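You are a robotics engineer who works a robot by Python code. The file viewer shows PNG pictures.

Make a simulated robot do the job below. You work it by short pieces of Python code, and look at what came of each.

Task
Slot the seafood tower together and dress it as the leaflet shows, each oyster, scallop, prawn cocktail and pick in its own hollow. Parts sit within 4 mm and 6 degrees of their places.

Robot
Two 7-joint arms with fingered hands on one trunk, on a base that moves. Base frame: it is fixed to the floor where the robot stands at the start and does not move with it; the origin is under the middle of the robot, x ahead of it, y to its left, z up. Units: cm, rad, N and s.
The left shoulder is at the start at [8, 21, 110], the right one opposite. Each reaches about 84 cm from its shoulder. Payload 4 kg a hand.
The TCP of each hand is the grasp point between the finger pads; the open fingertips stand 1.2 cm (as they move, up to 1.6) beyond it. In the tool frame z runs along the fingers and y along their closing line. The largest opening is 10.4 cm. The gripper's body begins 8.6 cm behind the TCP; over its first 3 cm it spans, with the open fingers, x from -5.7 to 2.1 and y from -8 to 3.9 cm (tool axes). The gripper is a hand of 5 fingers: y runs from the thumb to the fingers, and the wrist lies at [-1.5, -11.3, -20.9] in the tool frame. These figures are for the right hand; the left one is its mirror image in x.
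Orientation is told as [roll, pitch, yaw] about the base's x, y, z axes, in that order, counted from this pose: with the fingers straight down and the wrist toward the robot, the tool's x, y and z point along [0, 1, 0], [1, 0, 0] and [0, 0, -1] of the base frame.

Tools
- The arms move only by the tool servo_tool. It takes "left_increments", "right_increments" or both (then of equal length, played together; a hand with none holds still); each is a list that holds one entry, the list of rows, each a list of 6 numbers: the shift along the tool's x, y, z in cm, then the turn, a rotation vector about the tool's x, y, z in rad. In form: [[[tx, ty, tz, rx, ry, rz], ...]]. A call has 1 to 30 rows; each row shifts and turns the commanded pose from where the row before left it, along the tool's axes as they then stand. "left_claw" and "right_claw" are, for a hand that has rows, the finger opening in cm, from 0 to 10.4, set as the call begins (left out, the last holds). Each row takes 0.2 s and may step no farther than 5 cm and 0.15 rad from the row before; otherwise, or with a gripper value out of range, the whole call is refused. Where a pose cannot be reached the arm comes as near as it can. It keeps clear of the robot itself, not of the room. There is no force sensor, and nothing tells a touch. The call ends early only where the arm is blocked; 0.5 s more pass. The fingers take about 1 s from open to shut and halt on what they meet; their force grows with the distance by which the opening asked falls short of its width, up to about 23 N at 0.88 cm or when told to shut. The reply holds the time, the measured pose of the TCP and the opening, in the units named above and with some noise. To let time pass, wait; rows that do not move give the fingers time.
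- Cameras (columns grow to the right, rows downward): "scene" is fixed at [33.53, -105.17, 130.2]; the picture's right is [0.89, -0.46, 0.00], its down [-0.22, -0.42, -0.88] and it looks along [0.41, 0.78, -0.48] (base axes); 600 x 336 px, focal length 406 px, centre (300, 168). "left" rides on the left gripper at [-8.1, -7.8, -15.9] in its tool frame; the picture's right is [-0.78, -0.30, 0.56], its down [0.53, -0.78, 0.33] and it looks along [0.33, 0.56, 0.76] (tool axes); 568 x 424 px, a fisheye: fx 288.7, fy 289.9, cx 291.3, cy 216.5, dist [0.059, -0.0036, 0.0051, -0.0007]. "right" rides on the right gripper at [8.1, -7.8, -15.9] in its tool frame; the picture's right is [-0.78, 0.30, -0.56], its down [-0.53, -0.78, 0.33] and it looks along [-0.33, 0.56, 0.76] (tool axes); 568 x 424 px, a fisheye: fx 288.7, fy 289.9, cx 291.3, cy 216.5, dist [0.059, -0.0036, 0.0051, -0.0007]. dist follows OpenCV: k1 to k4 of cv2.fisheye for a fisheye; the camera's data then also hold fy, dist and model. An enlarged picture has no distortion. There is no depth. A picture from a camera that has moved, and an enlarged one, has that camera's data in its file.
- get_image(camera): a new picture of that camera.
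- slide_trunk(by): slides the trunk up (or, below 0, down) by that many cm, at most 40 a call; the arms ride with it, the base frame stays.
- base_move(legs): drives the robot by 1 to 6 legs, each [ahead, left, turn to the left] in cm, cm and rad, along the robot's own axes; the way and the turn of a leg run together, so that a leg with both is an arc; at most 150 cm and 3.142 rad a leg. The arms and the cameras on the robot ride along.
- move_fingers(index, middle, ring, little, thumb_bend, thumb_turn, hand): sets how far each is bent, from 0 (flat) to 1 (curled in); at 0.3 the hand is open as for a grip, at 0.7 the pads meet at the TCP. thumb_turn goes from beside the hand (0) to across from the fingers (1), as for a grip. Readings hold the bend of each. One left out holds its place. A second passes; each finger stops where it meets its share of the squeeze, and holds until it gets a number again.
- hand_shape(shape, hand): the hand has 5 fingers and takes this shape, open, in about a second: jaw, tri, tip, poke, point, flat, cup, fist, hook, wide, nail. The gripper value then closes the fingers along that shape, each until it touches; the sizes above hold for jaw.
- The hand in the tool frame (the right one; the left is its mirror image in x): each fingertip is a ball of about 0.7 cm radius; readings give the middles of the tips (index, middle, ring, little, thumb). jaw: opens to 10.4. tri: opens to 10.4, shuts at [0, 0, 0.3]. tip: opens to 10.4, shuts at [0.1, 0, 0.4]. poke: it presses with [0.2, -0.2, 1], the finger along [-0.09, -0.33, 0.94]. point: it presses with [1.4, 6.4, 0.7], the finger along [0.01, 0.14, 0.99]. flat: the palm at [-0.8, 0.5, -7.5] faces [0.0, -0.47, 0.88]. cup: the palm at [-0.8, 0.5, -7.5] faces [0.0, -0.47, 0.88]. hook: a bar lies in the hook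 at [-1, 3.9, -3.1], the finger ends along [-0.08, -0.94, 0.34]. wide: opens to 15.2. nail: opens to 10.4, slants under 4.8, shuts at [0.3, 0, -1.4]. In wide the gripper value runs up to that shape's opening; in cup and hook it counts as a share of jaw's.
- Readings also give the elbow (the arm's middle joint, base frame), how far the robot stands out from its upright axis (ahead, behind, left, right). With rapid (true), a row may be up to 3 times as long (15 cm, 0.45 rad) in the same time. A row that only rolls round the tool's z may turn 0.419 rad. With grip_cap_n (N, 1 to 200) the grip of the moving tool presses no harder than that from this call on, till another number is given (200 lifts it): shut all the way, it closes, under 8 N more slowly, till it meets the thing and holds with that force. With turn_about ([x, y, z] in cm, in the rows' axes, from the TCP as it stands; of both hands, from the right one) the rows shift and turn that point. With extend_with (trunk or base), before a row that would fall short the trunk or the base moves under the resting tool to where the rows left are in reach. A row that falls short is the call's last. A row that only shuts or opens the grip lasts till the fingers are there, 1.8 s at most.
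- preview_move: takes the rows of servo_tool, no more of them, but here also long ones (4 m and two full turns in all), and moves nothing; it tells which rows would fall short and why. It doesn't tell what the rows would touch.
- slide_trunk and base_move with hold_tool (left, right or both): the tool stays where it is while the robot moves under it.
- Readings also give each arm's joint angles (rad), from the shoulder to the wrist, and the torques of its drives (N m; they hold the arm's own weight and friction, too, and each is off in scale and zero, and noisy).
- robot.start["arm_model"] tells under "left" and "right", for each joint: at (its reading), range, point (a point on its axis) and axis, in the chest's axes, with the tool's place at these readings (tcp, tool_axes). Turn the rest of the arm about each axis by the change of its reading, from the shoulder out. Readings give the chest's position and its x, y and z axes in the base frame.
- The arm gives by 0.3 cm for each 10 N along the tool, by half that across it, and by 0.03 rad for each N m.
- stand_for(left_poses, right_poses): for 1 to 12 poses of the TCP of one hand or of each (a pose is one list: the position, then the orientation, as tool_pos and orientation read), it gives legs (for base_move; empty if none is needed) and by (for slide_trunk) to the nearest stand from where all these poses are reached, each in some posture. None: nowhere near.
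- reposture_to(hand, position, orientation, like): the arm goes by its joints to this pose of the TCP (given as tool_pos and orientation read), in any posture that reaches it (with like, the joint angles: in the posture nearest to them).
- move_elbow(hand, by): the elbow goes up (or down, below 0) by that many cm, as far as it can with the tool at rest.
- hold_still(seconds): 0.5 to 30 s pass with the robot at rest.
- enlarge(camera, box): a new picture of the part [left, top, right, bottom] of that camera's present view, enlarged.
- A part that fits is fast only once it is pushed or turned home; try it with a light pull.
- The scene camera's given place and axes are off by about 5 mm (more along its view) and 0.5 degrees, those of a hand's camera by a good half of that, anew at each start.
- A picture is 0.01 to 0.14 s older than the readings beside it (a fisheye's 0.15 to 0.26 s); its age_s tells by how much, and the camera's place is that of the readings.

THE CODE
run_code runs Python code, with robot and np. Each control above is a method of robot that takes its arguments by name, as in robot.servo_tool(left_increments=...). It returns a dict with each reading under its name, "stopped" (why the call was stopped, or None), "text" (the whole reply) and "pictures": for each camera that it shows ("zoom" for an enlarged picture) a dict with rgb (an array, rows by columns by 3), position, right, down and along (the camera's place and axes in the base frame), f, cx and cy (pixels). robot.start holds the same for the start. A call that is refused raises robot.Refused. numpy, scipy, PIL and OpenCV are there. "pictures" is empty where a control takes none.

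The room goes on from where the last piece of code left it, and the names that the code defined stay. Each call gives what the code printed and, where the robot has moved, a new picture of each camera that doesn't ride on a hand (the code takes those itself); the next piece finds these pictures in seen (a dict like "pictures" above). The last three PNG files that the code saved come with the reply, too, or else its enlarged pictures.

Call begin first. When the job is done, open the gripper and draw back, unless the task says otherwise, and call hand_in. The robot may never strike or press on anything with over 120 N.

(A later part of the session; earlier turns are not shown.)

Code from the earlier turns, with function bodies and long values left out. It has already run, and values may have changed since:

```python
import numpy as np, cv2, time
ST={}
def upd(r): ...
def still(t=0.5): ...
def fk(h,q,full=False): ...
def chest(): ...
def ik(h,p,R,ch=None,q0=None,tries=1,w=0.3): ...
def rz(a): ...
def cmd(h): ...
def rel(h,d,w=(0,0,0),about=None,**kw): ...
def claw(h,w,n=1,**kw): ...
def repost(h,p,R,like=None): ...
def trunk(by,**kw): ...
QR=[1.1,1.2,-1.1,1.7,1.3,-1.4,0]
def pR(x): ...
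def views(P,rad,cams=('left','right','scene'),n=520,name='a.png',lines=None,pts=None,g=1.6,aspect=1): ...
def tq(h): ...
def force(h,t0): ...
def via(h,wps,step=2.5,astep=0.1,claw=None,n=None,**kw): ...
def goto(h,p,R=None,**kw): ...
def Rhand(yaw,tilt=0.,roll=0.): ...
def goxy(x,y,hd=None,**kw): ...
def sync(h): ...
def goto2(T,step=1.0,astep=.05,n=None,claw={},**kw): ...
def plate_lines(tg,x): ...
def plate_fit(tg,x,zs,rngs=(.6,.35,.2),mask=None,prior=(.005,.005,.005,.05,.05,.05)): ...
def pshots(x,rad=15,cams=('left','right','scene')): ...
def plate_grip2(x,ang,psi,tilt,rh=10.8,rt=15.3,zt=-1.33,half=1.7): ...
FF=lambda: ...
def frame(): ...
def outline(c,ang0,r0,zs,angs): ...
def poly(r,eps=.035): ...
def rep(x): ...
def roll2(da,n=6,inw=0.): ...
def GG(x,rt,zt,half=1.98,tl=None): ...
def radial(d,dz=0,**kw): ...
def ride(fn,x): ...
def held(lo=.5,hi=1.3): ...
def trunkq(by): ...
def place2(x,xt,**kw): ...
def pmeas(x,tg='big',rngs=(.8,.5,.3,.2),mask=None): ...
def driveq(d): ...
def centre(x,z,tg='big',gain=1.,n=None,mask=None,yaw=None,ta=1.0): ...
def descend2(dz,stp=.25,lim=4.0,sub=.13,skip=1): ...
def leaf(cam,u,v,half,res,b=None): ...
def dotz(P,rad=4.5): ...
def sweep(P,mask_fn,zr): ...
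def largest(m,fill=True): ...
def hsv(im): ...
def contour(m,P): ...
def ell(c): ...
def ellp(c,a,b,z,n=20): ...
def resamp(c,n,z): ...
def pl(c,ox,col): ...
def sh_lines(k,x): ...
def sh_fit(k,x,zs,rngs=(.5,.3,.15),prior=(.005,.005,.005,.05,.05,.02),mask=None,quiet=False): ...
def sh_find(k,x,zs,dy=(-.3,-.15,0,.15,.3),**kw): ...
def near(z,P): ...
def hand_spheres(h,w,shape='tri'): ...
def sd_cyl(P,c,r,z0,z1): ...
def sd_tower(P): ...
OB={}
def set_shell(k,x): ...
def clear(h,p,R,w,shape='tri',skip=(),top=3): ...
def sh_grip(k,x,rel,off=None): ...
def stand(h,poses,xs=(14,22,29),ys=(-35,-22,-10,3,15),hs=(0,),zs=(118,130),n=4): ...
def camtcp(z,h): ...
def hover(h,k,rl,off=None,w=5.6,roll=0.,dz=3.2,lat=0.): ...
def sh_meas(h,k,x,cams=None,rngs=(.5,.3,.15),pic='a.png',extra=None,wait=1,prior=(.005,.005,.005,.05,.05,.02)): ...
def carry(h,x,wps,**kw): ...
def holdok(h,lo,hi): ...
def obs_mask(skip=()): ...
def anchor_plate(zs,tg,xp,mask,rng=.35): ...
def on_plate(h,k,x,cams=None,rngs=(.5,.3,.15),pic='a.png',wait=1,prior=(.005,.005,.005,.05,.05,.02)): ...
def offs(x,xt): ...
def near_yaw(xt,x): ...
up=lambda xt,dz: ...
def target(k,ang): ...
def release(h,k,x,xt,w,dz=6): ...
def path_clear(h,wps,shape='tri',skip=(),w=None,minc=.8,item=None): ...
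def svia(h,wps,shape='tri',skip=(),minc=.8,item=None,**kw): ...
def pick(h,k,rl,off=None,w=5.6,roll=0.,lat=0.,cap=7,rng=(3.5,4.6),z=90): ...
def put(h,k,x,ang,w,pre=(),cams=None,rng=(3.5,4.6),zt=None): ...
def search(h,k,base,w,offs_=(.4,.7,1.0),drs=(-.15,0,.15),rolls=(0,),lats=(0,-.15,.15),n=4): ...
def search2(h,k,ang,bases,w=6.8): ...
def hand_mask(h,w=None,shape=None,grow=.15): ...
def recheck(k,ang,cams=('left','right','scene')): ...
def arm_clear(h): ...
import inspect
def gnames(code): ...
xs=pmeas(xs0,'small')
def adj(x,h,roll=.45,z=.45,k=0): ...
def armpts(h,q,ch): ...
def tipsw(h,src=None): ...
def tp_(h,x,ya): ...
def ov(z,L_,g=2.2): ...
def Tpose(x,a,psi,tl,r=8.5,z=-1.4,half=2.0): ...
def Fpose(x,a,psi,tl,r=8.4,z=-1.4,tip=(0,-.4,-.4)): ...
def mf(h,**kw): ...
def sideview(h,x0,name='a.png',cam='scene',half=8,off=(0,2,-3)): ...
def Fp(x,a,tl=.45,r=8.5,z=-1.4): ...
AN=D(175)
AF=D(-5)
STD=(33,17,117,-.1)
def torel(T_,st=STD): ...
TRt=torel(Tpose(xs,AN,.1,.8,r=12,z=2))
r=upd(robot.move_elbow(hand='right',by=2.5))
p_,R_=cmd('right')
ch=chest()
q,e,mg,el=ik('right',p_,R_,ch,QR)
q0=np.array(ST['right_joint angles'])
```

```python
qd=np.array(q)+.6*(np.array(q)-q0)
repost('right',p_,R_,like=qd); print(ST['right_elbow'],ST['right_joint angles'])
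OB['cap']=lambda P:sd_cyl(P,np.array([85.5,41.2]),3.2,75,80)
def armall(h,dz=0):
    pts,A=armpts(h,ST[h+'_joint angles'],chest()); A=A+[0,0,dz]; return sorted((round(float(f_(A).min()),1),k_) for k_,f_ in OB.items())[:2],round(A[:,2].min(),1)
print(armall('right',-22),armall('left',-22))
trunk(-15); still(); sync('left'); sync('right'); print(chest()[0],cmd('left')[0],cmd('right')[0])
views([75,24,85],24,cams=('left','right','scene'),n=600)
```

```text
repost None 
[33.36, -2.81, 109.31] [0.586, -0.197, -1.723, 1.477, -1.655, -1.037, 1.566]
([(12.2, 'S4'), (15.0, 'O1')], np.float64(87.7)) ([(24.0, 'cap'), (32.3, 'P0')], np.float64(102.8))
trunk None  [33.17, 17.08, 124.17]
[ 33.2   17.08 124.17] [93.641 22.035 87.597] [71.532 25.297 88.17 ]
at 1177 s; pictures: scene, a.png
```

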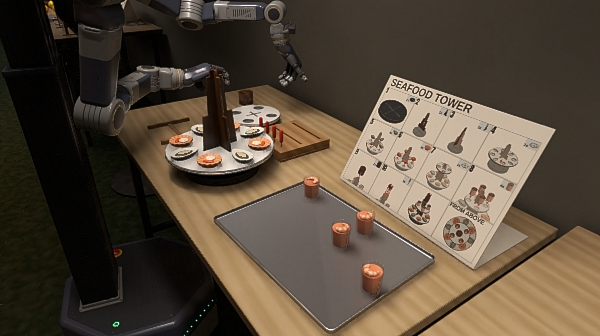

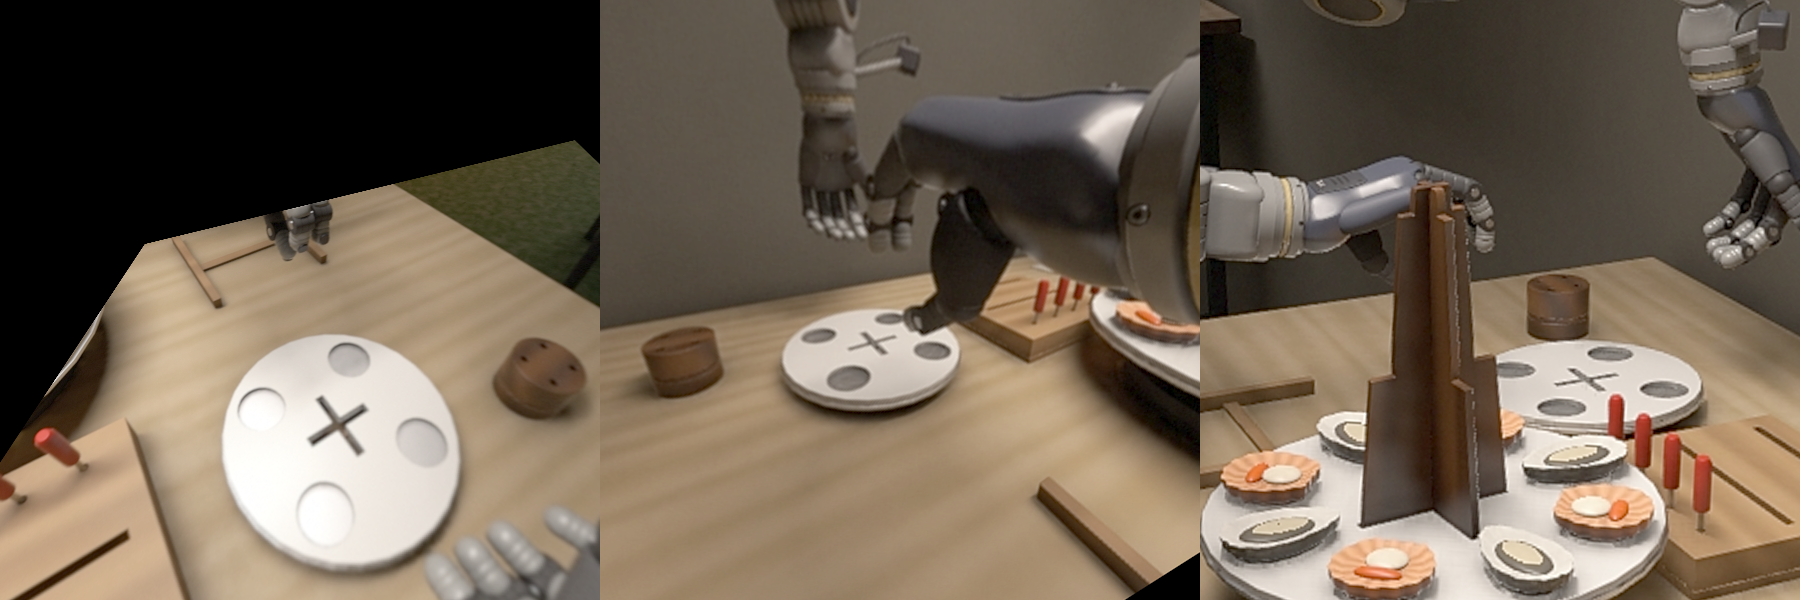

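```python
trunk(-7); still(1); sync('left'); sync('right')
xs=pmeas(xs,'small',(.5,.35,.2),hand_mask('right'))
TH=abs(ST['right_fingertips'][4][1]); print(TH)
def report(x):
    Q=(tipsw('left')[:3]-x[:3])@pR(x)@rz(AF-x[5]); Tq=(tipsw('right')[[4,0,1]]-x[:3])@pR(x)@rz(AN-x[5])
    print('  F',Q.round(2).tolist(),'\n  T',Tq.round(2).tolist())
goto2({'left':Fp(xs,AF,r=8.4,z=1.4),'right':Tpose(xs,AN,.1,.8,r=11,z=-.7,half=TH)},step=.8); still()
report(xs); print(ST['right_elbow'],armall('right'))
views(xs[:3],13,cams=('left','right','scene'),n=600)
```

```text
trunk None  [33.19, 17.07, 117.06]
 fit small [82.503 23.897 77.351] [-0.0006, -0.0004, 0.1192] med 0.012 in 0.99 [89, 99, 103]
2.82
  F [[8.39, -1.74, 1.34], [8.46, -0.19, 1.29], [8.4, 1.43, 1.41]] 
  T [[11.05, -0.14, -0.73], [7.3, -1.46, 3.14], [7.07, 0.34, 3.13]]
[33.62, -1.58, 87.52] ([(11.6, 'S4'), (14.3, 'O4')], np.float64(85.2))
at 1183 s; pictures: scene, none.png, a.png
```

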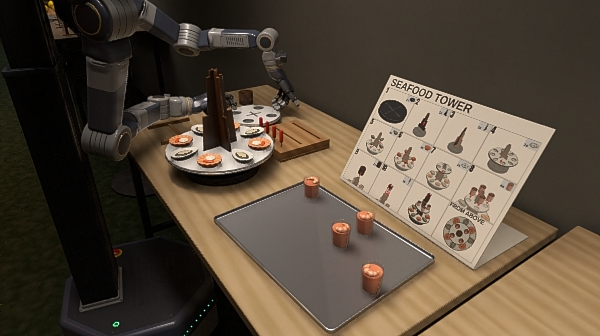

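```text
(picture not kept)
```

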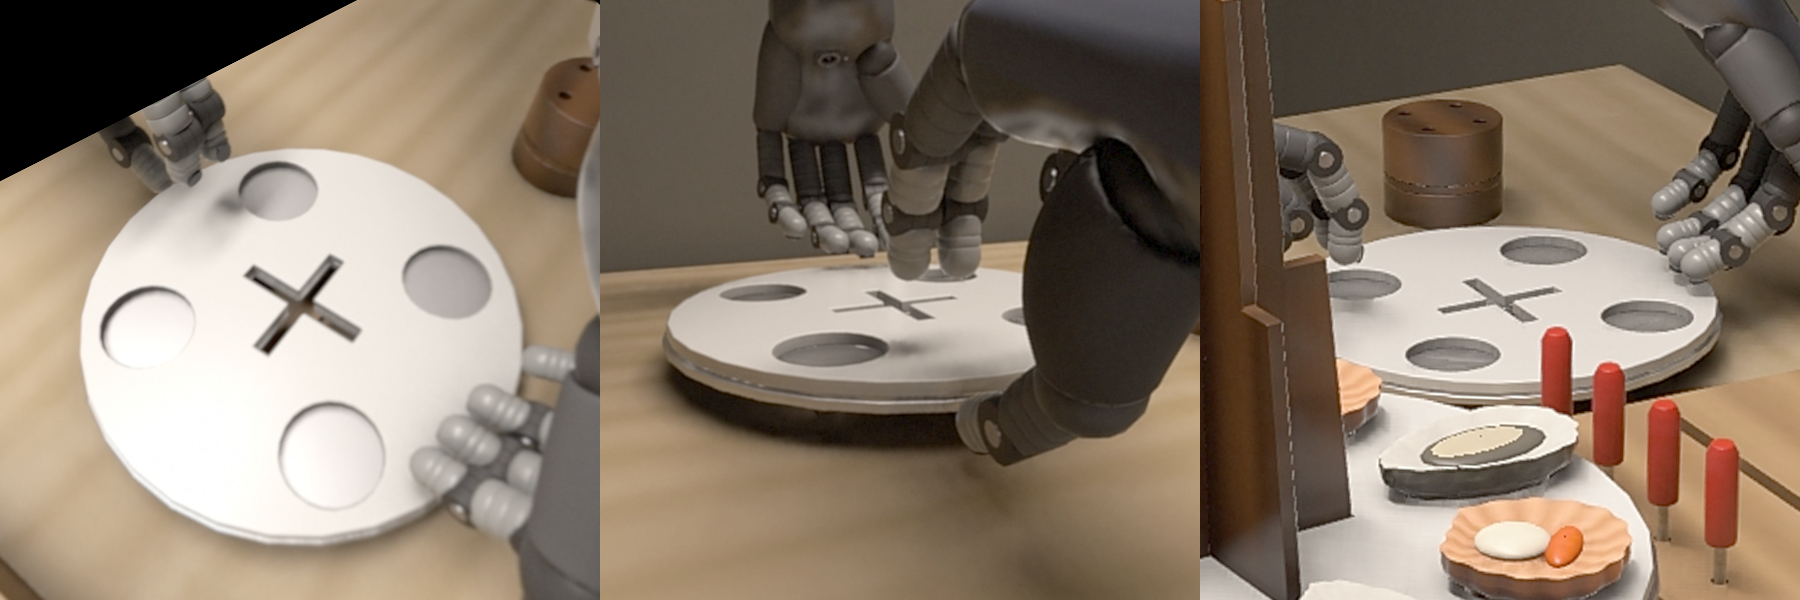

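```python
def rimz(x,a): return (x[:3]+pR(x)@rz(a-x[5])@[9.36,0,-1])[2]-75.13
def pm(x,rngs=(.6,.35,.2)):
    x=pmeas(x,'small',rngs,hand_mask('right')); print('   gaps near %.2f far %.2f'%(rimz(x,AN),rimz(x,AF))); return x
x=xs.copy(); rel('left',[0,0,-.45],n=2); t_=tq('left')
for i in range(6):
    rel('left',[0,0,-.17],n=2); x=pm(x); print(force('left',t_).round(1),ST['left_fingertips'][:3])
    if rimz(x,AN)>1.85: break
report(x)
views(xs[:3],13,cams=('left','right','scene'),n=600)
```

```text
fit small [82.579 24.094 77.237] [-0.005, -0.0028, 0.1193] med 0.021 in 0.77 [61, 60, 92]
   gaps near 1.07 far 1.14
[ 0.3 -0.5  0.5] [[-0.47, 0.17, 0.11], [1.02, 0.23, 0.07], [2.67, 0.34, -0.3]]
 fit small [82.418 23.779 77.396] [-0.0036, -0.0014, 0.1201] med 0.016 in 0.92 [81, 13, 101]
   gaps near 1.25 far 1.29
[ 0.1 -0.4  2.1] [[-0.54, 0.15, 0.1], [1.05, 0.18, 0.03], [2.67, 0.34, -0.3]]
 fit small [82.524 24.021 77.554] [-0.0035, 0.0532, 0.1173] med 0.028 in 0.75 [82, 53, 98]
   gaps near 1.91 far 0.94
[ 0.5 -0.5  4.4] [[-0.54, 0.32, 0.0], [1.08, 0.29, 0.05], [2.67, 0.34, -0.3]]
  F [[8.55, -1.79, 0.97], [8.35, -0.19, 0.83], [8.37, 1.43, 1.03]] 
  T [[11.01, -0.01, -1.5], [7.47, -1.27, 2.58], [7.24, 0.52, 2.55]]
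at 1188 s; pictures: scene, none.png, a.png
```

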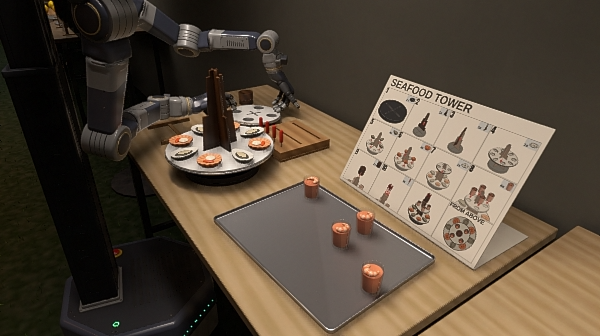

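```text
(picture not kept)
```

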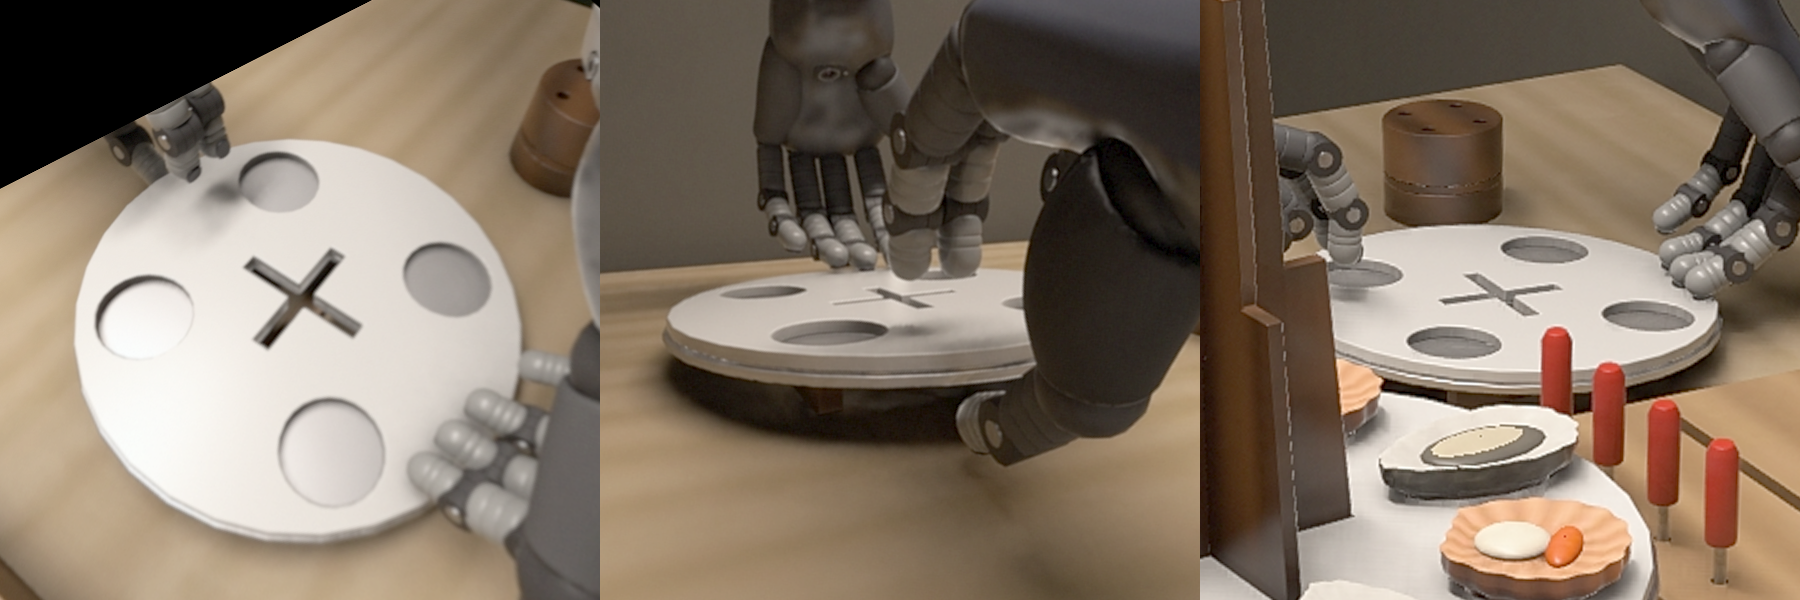

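```python
rel('left',[0,0,-.08],n=2); x=pm(x)
t_=tq('right')
goto('right',*Tpose(xs,AN,.1,.8,r=11,z=-1.25,half=TH),n=3); print(force('right',t_).round(1))
goto('right',*Tpose(xs,AN,.1,.8,r=8.3,z=-1.25,half=TH),step=.45); print(force('right',t_).round(1)); x=pm(x); report(x)
rel('left',[0,0,.6],n=4); rel('left',[0,0,.6],n=2); x=pm(x); report(x); print(ST['right_fingertips'])
views(xs[:3],13,cams=('left','right','scene'),n=600)
```

```text
fit small [82.642 23.849 77.488] [-0.0132, 0.0415, 0.1173] med 0.019 in 0.78 [81, 26, 70]
   gaps near 1.71 far 1.00
[ 0.2  0.1 -0.1]
[ 3.   0.9 -0.1]
 fit small [82.658 24.119 77.664] [0.0013, 0.0819, 0.1212] med 0.019 in 0.89 [80, 65, 95]
   gaps near 2.29 far 0.79
  F [[8.4, -1.92, 0.83], [8.25, -0.32, 0.84], [8.29, 1.41, 0.98]] 
  T [[8.28, 0.18, -2.27], [4.86, -1.07, 1.92], [4.63, 0.73, 1.9]]
 fit small [82.61  23.884 77.625] [-0.0007, 0.0637, 0.1207] med 0.017 in 0.94 [77, 80, 94]
   gaps near 2.08 far 0.92
  F [[8.23, -1.8, 1.63], [8.21, -0.19, 1.62], [8.17, 1.5, 1.8]] 
  T [[8.18, -0.12, -2.14], [4.72, -1.3, 2.0], [4.49, 0.5, 1.98]]
[[0.91, 2.65, 0.36], [-0.9, 2.67, 0.4], [-2.45, -0.7, -5.56], [-3.54, -0.85, -6.23], [0.05, -2.81, 0.31]]
at 1195 s; pictures: scene, none.png, a.png
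```

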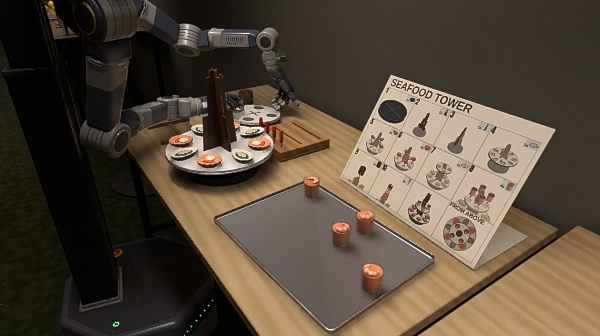

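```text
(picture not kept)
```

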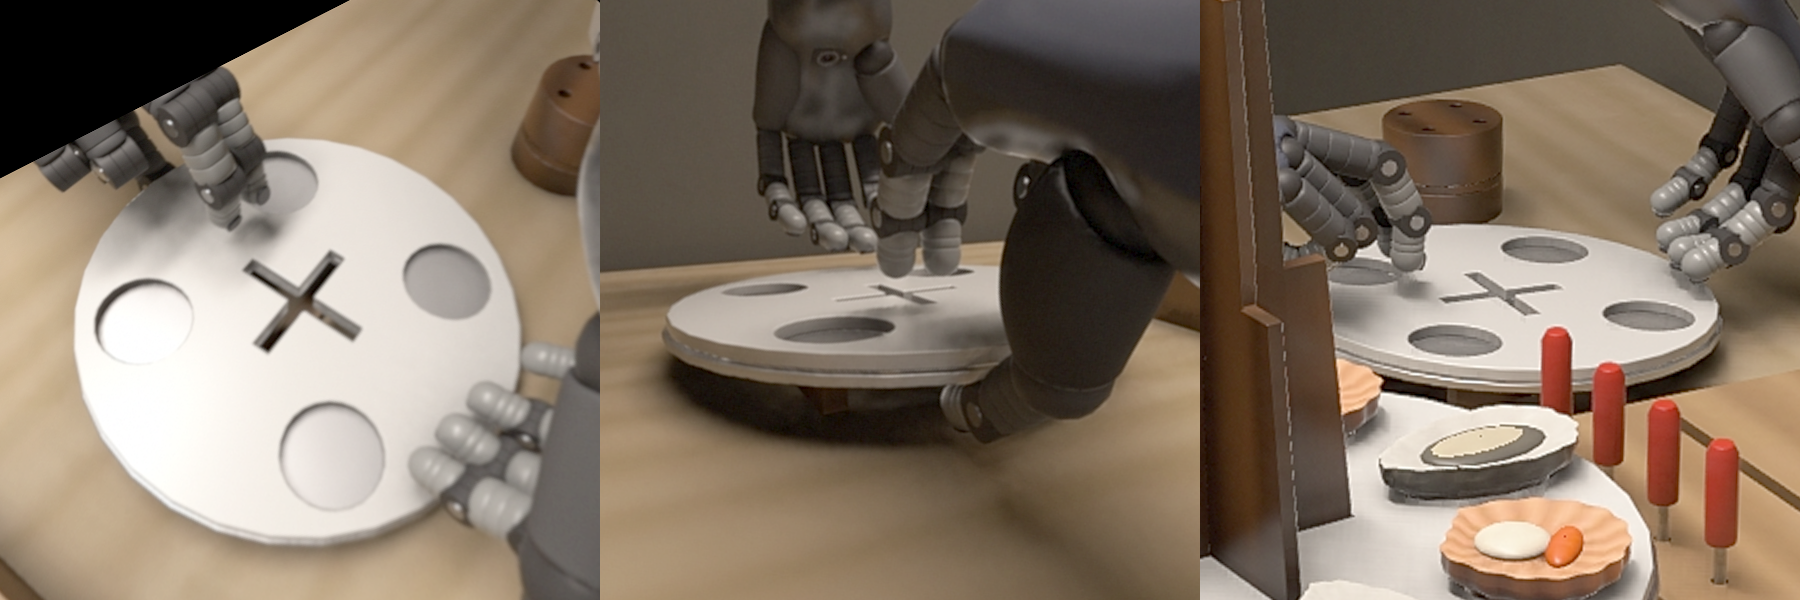

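```python
goto('right',*Tpose(xs,AN,.1,.8,r=8.75,z=-1.4,half=TH),n=4); x=pm(x); report(x)
upd(robot.servo_tool(right_increments=[[[0]*6]],grip_cap_n=5))
for b in(.6,.65):
    mf('right',index=b,middle=b); still(); x=pm(x); report(x); print(ST['right_bend'],ST['right_fingertips'])
via('left',[Fp(xs,AF,.45,r=11.2,z=1.4),Fp(xs,AF,.3,r=11,z=-1.2)],step=.7); still(); report(x)
views(xs[:3],13,cams=('left','right','scene'),n=600)
```

```text
fit small [82.591 23.899 77.529] [-0.0058, 0.0417, 0.1173] med 0.018 in 0.86 [78, 39, 93]
   gaps near 1.77 far 1.03
  F [[8.28, -1.82, 1.53], [8.26, -0.2, 1.52], [8.23, 1.49, 1.7]] 
  T [[8.6, -0.19, -1.98], [5.05, -1.37, 2.08], [4.82, 0.42, 2.05]]
 fit small [82.591 23.885 77.521] [-0.0064, 0.0393, 0.1178] med 0.019 in 0.86 [79, 40, 90]
   gaps near 1.74 far 1.04
  F [[8.28, -1.81, 1.52], [8.26, -0.19, 1.51], [8.23, 1.5, 1.68]] 
  T [[8.72, -0.13, -1.98], [5.34, -1.08, 1.55], [5.2, 0.61, 1.63]]
[0.6, 0.6, 0.95, 0.96, 0.55, 1.0] [[0.63, 2.02, 0.48], [-1.06, 2.07, 0.39], [-2.45, -0.7, -5.56], [-3.54, -0.85, -6.23], [-0.01, -2.91, 0.23]]
 fit small [82.596 23.882 77.534] [-0.0071, 0.041, 0.1184] med 0.017 in 0.87 [80, 32, 90]
   gaps near 1.77 far 1.04
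  F [[8.28, -1.81, 1.52], [8.26, -0.19, 1.51], [8.22, 1.5, 1.69]] 
  T [[8.58, -0.2, -1.91], [5.85, -0.98, 1.12], [5.64, 0.68, 1.11]]
[0.65, 0.65, 0.95, 0.96, 0.55, 1.0] [[0.58, 1.37, 0.38], [-1.1, 1.41, 0.4], [-2.45, -0.7, -5.56], [-3.54, -0.85, -6.23], [0.04, -2.74, 0.29]]
  F [[10.94, -1.72, -1.01], [10.92, -0.1, -1.02], [10.87, 1.59, -0.85]] 
  T [[8.62, -0.16, -1.99], [5.85, -0.98, 1.12], [5.64, 0.69, 1.11]]
at 1204 s; pictures: scene, none.png, a.png
```

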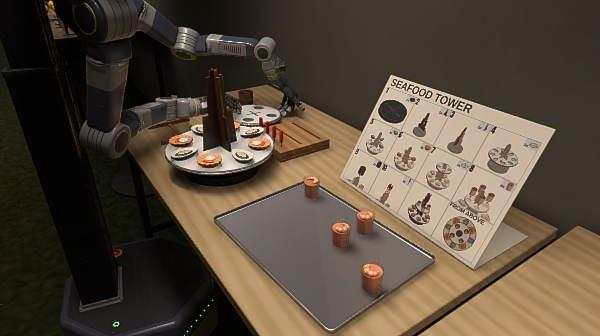

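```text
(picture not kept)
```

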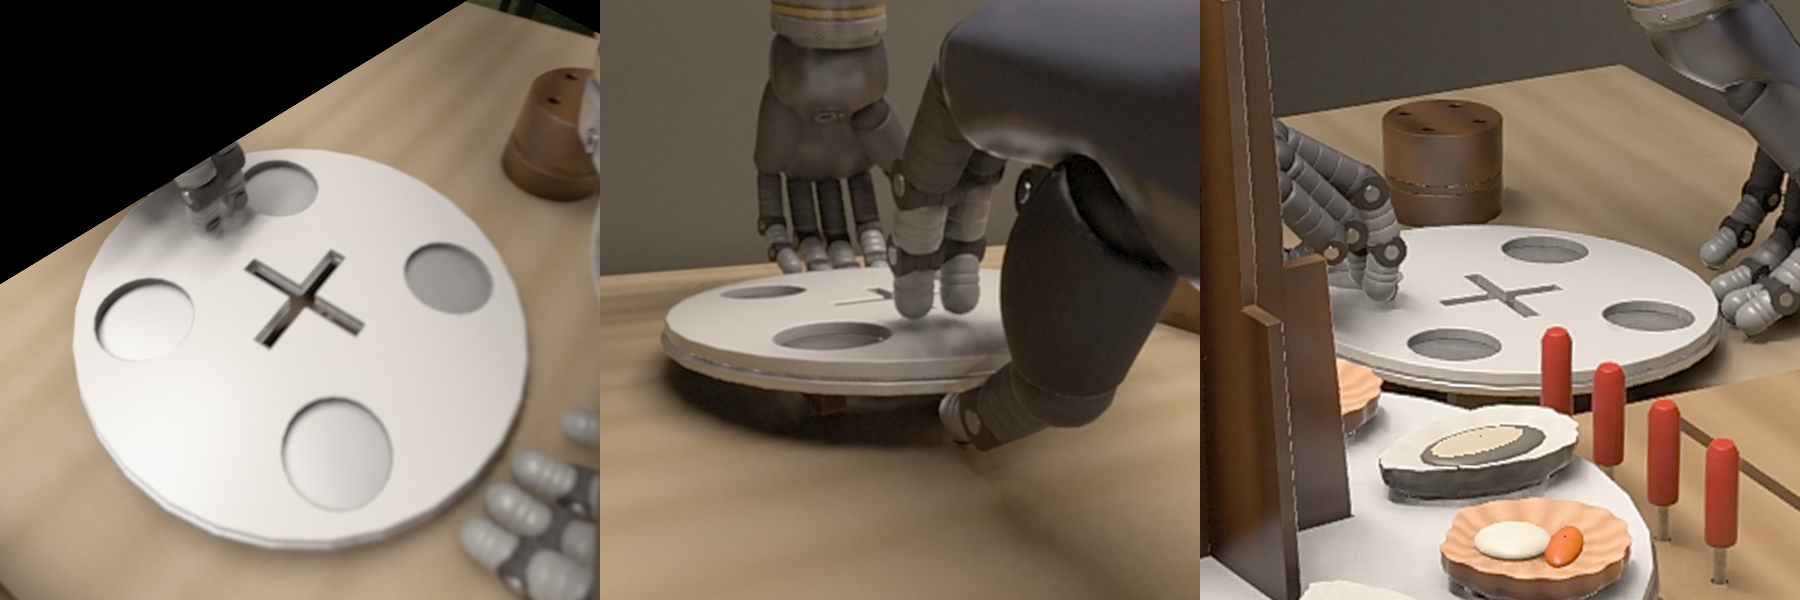

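```python
for b in(.69,.72):
    mf('right',index=b,middle=b); still()
x=pm(x); report(x); print(ST['right_bend'],ST['right_fingertips'])
t_=tq('left')
goto('left',*Fp(xs,AF,.3,r=11,z=-1.45),n=2); print(force('left',t_).round(1),(tipsw('left')[:3,2]-75.13).round(2))
goto('left',*Fp(xs,AF,.3,r=10.3,z=-1.45),n=3); t_=tq('left')
for r_ in(9.9,9.6,9.3):
    goto('left',*Fp(xs,AF,.3,r=r_,z=-1.45),n=2); print(r_,force('left',t_).round(1),(tipsw('left')[:3,2]-75.13).round(2)); x=pm(x); report(x)
views(xs[:3],13,cams=('left','right','scene'),n=600)
```

```text
fit small [82.636 24.078 77.442] [-0.0019, 0.0354, 0.1193] med 0.012 in 0.95 [29, 93]
   gaps near 1.63 far 0.99
  F [[10.9, -1.93, -0.94], [10.89, -0.31, -0.96], [10.84, 1.38, -0.8]] 
  T [[8.85, 0.06, -1.92], [6.45, -0.72, 0.68], [6.19, 0.94, 0.78]]
[0.7, 0.69, 0.95, 0.96, 0.55, 1.0] [[0.6, 0.61, 0.38], [-1.08, 0.75, 0.38], [-2.45, -0.7, -5.56], [-3.54, -0.85, -6.23], [0.05, -2.97, 0.26]]
[-0.5  0.2  0.9] [0.74 0.71 0.85]
9.9 [1.4 0.  0.9] [0.82 0.73 0.97]
 fit small [82.472 23.993 77.496] [-0.004, 0.0325, 0.1203] med 0.020 in 0.86 [67, 27, 89]
   gaps near 1.66 far 1.08
  F [[9.95, -1.8, -1.28], [9.81, -0.18, -1.42], [9.8, 1.51, -1.27]] 
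  T [[8.73, -0.05, -1.94], [6.34, -0.82, 0.52], [6.09, 0.84, 0.76]]
9.6 [ 2.4 -0.3  0.6] [0.53 0.64 0.68]
 fit small [82.518 23.99  77.43 ] [-0.0091, 0.0341, 0.1181] med 0.021 in 0.79 [68, 33, 74]
   gaps near 1.60 far 1.01
  F [[9.86, -1.86, -1.39], [9.7, -0.25, -1.45], [9.72, 1.45, -1.29]] 
  T [[8.76, -0.1, -1.82], [6.36, -0.82, 0.74], [6.18, 0.79, 0.93]]
9.3 [2.3 0.5 1. ] [0.75 0.6  0.73]
 fit small [82.329 23.979 77.592] [0.0226, 0.0181, 0.122] med 0.025 in 0.83 [69, 32, 90]
   gaps near 1.67 far 1.25
  F [[9.57, -1.77, -1.48], [9.39, -0.08, -1.57], [9.51, 1.47, -1.47]] 
  T [[8.52, -0.04, -1.98], [6.34, -0.76, 0.54], [5.96, 0.74, 0.82]]
at 1213 s; pictures: scene, none.png, a.png
```

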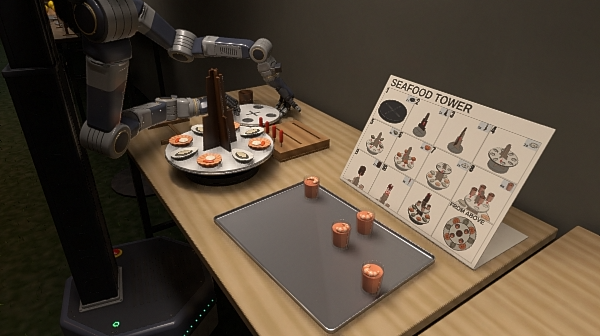

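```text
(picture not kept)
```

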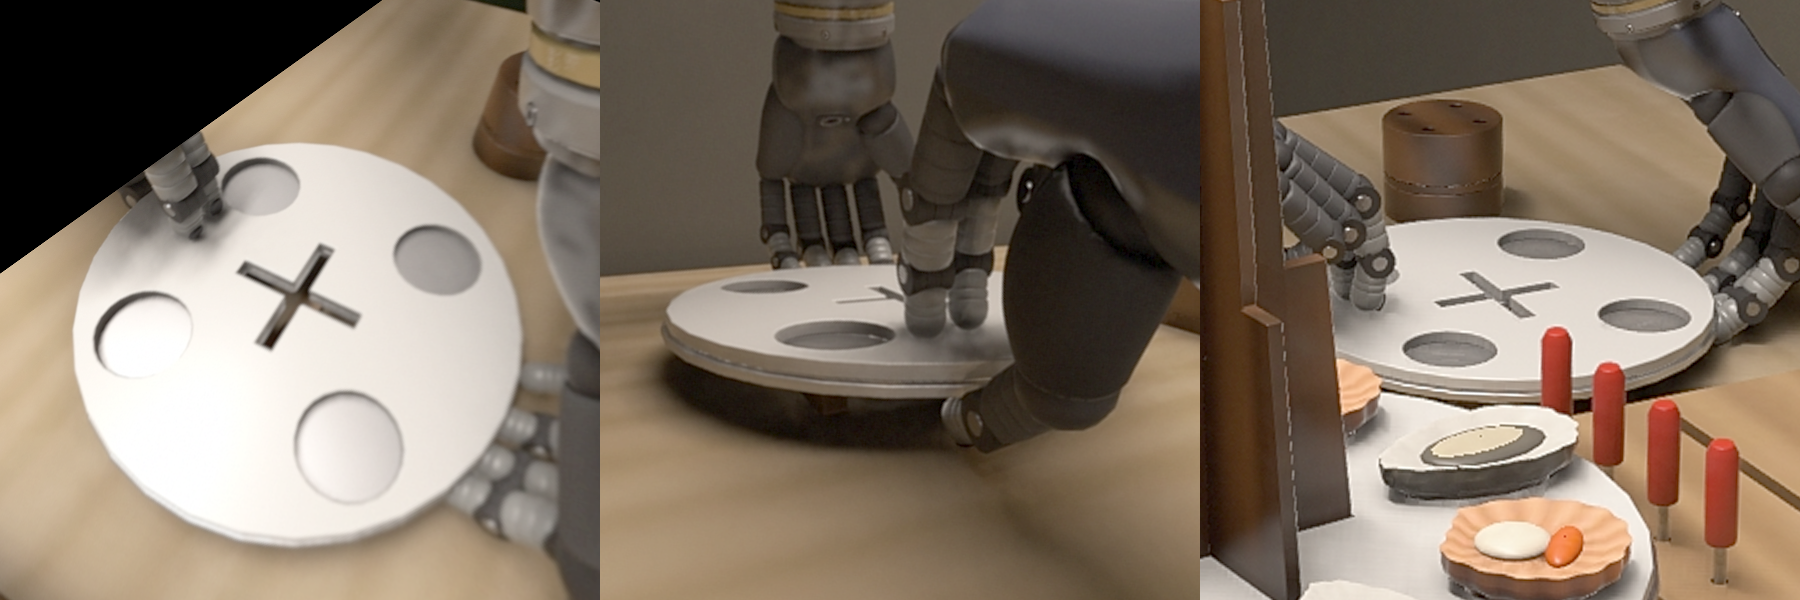

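```python
mf('left',little=.62); still(); print(ST['left_bend'],ST['left_fingertips'])
for r_,tl_ in((9.0,.35),(8.7,.4),(8.4,.45)):
    goto('left',*Fp(xs,AF,tl_,r=r_,z=-1.4),n=3); print(r_,force('left',t_).round(1),(tipsw('left')[:4,2]-75.13).round(2)); x=pm(x); report(x)
views(xs[:3],13,cams=('left','right','scene'),n=600)
```

```text
[0.72, 0.72, 0.72, 0.62, 0.78, 0.14] [[-0.48, 0.24, 0.11], [1.03, 0.4, 0.02], [2.59, 0.47, -0.21], [4.91, 1.9, -1.24], [-4.84, 4.86, -4.22]]
9.0 [ 2.4  0.1 -0.3] [0.63 0.48 0.67 0.94]
 fit small [82.404 23.969 77.594] [0.0246, 0.0144, 0.1218] med 0.014 in 0.90 [70, 25, 90]
   gaps near 1.64 far 1.28
  F [[9.44, -1.74, -1.63], [9.14, -0.23, -1.73], [9.09, 1.45, -1.55]] 
  T [[8.59, 0.03, -1.98], [6.41, -0.74, 0.6], [6.04, 0.76, 0.88]]
8.7 [ 2.8 -0.2 -0.5] [0.63 0.72 0.84 0.94]
 fit small [82.427 23.962 77.599] [0.0283, 0.0121, 0.1227] med 0.016 in 0.91 [73, 27, 89]
   gaps near 1.64 far 1.30
  F [[9.4, -1.96, -1.59], [8.83, -0.21, -1.52], [8.78, 1.31, -1.5]] 
  T [[8.61, 0.04, -1.97], [6.43, -0.73, 0.6], [6.06, 0.77, 0.89]]
8.4 [ 1.  -0.5 -0.3] [0.7  0.86 0.93 0.91]
 fit small [82.393 23.895 77.661] [0.0364, 0.0093, 0.1205] med 0.018 in 0.89 [76, 12, 89]
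   gaps near 1.69 far 1.38
  F [[9.24, -1.89, -1.61], [8.39, -0.29, -1.71], [8.39, 1.46, -1.5]] 
  T [[8.61, -0.05, -1.89], [6.37, -0.82, 0.69], [6.02, 0.69, 0.84]]
at 1220 s; pictures: scene, none.png, a.png
```

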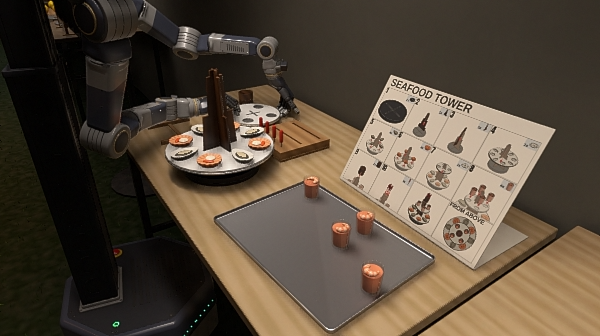

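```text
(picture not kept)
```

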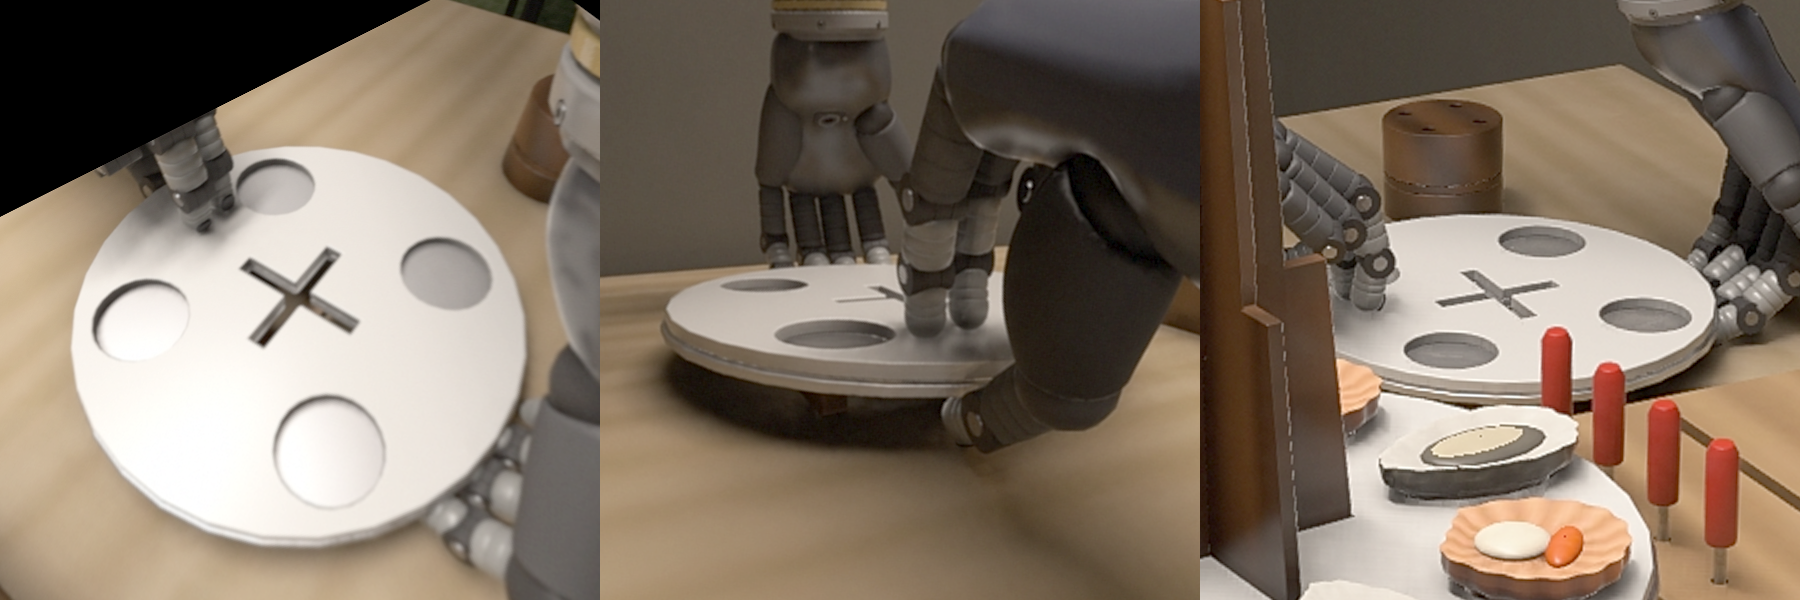

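```python
upd(robot.servo_tool(left_increments=[[[0]*6]],grip_cap_n=20))
goto2({'left':(cmd('left')[0]+[0,0,.95],cmd('left')[1]),'right':(cmd('right')[0]+[0,0,.7],cmd('right')[1])},n=5)
x=pm(x+[0,0,.7,0,0,0]); report(x); print(ST['left_bend'],ST['left_fingertips'])
mf('left',index=.72,middle=.72,ring=.72); still(1); x=pm(x); report(x); print(ST['left_bend'],ST['left_fingertips'])
views(x[:3],13,cams=('left','right','scene'),n=600)
```

```text
fit small [82.515 23.898 78.265] [0.0819, -0.0164, 0.119] med 0.016 in 0.96 [77, 42, 90]
   gaps near 2.14 far 2.13
  F [[9.37, -2.14, -1.75], [8.32, -0.28, -1.6], [8.14, 1.56, -1.64]] 
  T [[8.76, 0.09, -2.02], [6.43, -0.76, 0.6], [6.23, 0.7, 0.83]]
[0.7, 0.72, 0.72, 0.62, 0.78, 0.14] [[-0.92, 1.21, 0.1], [0.99, 0.25, 0.06], [2.83, 0.16, -0.17], [4.91, 1.9, -1.24], [-4.84, 4.86, -4.22]]
 fit small [82.353 23.97  78.345] [-0.0085, -0.037, 0.1064] med 0.019 in 0.89 [74, 31, 84]
   gaps near 1.86 far 2.57
  F [[8.49, -1.63, -1.79], [8.56, -0.18, -1.97], [8.33, 1.52, -1.48]] 
  T [[8.96, -0.13, -1.99], [6.47, -0.77, 0.67], [6.1, 0.8, 0.84]]
[0.73, 0.72, 0.73, 0.62, 0.78, 0.14] [[-0.45, 0.01, 0.1], [0.99, 0.25, 0.06], [2.66, -0.07, -0.46], [4.91, 1.9, -1.24], [-4.84, 4.86, -4.22]]
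at 1225 s; pictures: scene, none.png, a.png
```

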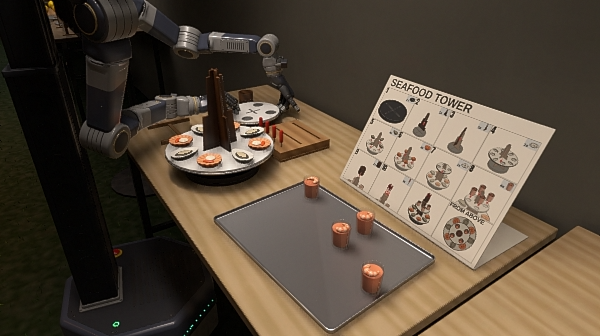

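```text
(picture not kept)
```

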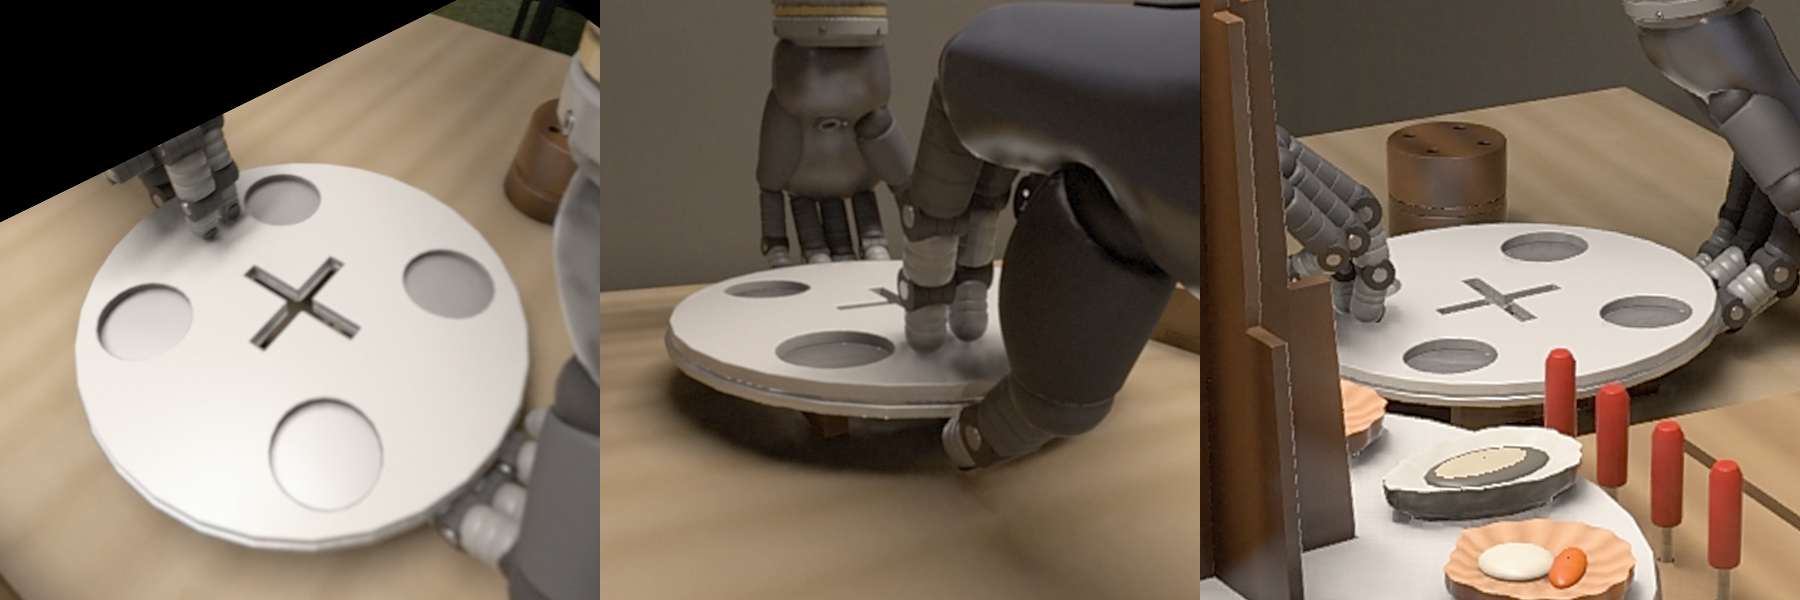

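```python
mf('right',index=.66,middle=.66); still()
er=rz(AN)@[1,0,0]
rel('right',-.7*er+[0,0,.1],n=5); x=pm(x); report(x)
rel('right',-.35*er+[0,0,.1],n=3); x=pm(x); report(x)
views(x[:3],13,cams=('left','right','scene'),n=600)
```

```text
fit small [83.066 24.147 78.214] [-0.0793, -0.017, 0.1124] med 0.014 in 0.81 [78, 4, 33]
   gaps near 1.78 far 2.39
  F [[8.25, -2.07, -2.11], [7.92, -0.18, -1.77], [8.02, 1.41, -1.78]] 
  T [[9.12, -0.17, -1.89], [5.94, -0.58, 1.29], [5.8, 1.01, 1.35]]
 fit small [83.29  24.261 78.379] [-0.0387, -0.0354, 0.1136] med 0.017 in 0.80 [78, 50, 43]
   gaps near 1.85 far 2.65
  F [[8.07, -2.0, -2.27], [7.56, -0.43, -1.99], [7.71, 1.22, -1.92]] 
  T [[9.23, 0.23, -2.0], [5.83, -0.38, 1.21], [5.69, 1.21, 1.35]]
at 1234 s; pictures: scene, none.png, a.png
```

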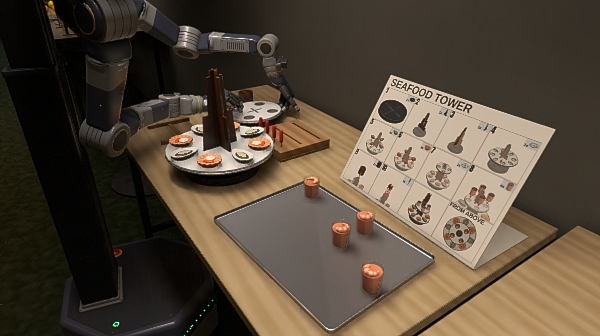

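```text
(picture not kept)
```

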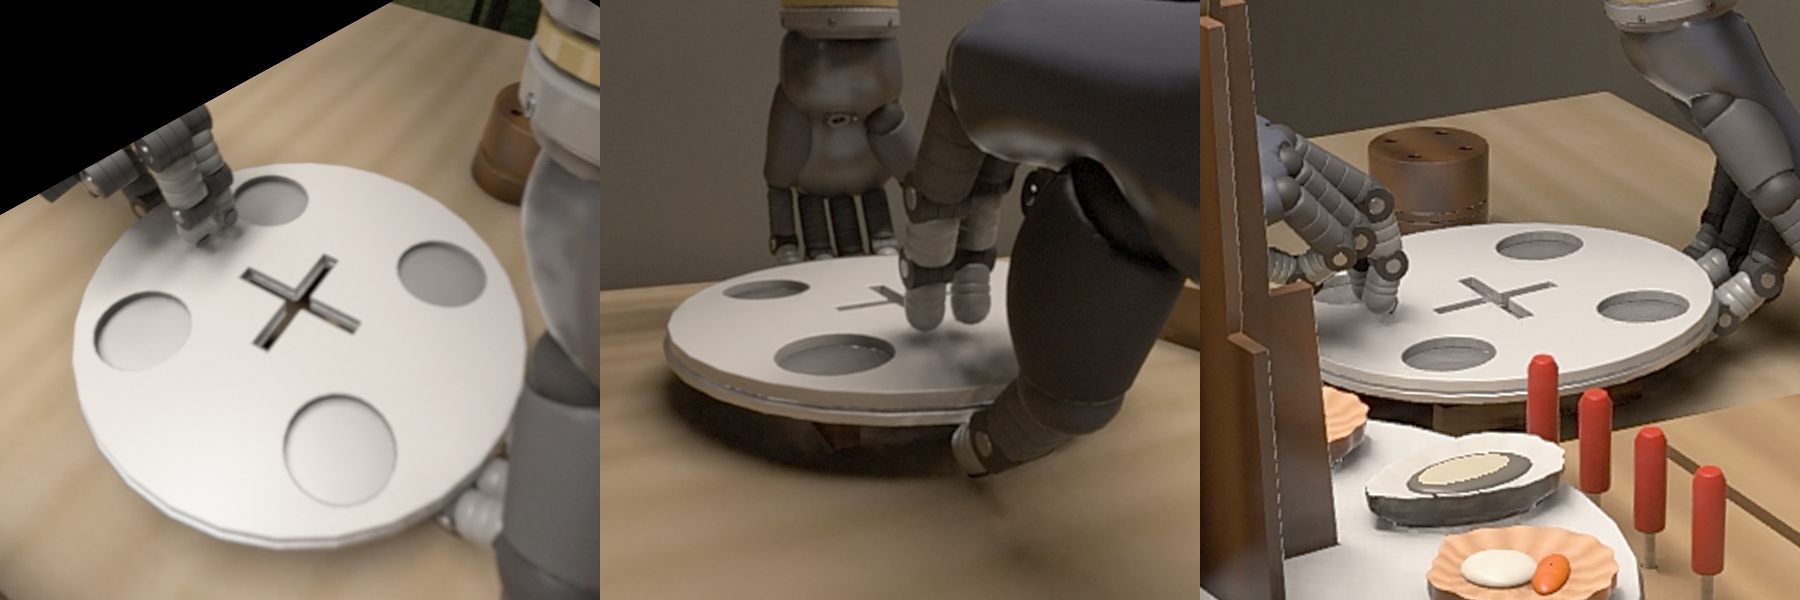

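```python
tt=tipsw('right')[4]
C_=np.array([tt+.85*np.array([np.cos(a),0,np.sin(a)]) for a in np.linspace(0,6.28,30)])
views(tt+[.5,0,.5],3.5,cams=('right','left','scene'),n=600,g=2.2,lines=plate_lines('small',x)+[C_])
print(ST['right_fingertips'],ST['right_bend'],ST['left_fingertips'])
```

```text
[[0.48, 0.85, 0.44], [-1.11, 0.97, 0.29], [-2.45, -0.7, -5.56], [-3.54, -0.85, -6.23], [0.11, -3.85, 0.37]] [0.68, 0.69, 0.95, 0.96, 0.47, 0.99] [[-0.57, 0.69, 0.2], [1.03, 0.23, 0.06], [2.65, 0.46, -0.21], [4.91, 1.9, -1.24], [-4.84, 4.86, -4.22]]
at 1234 s; pictures: a.png
```

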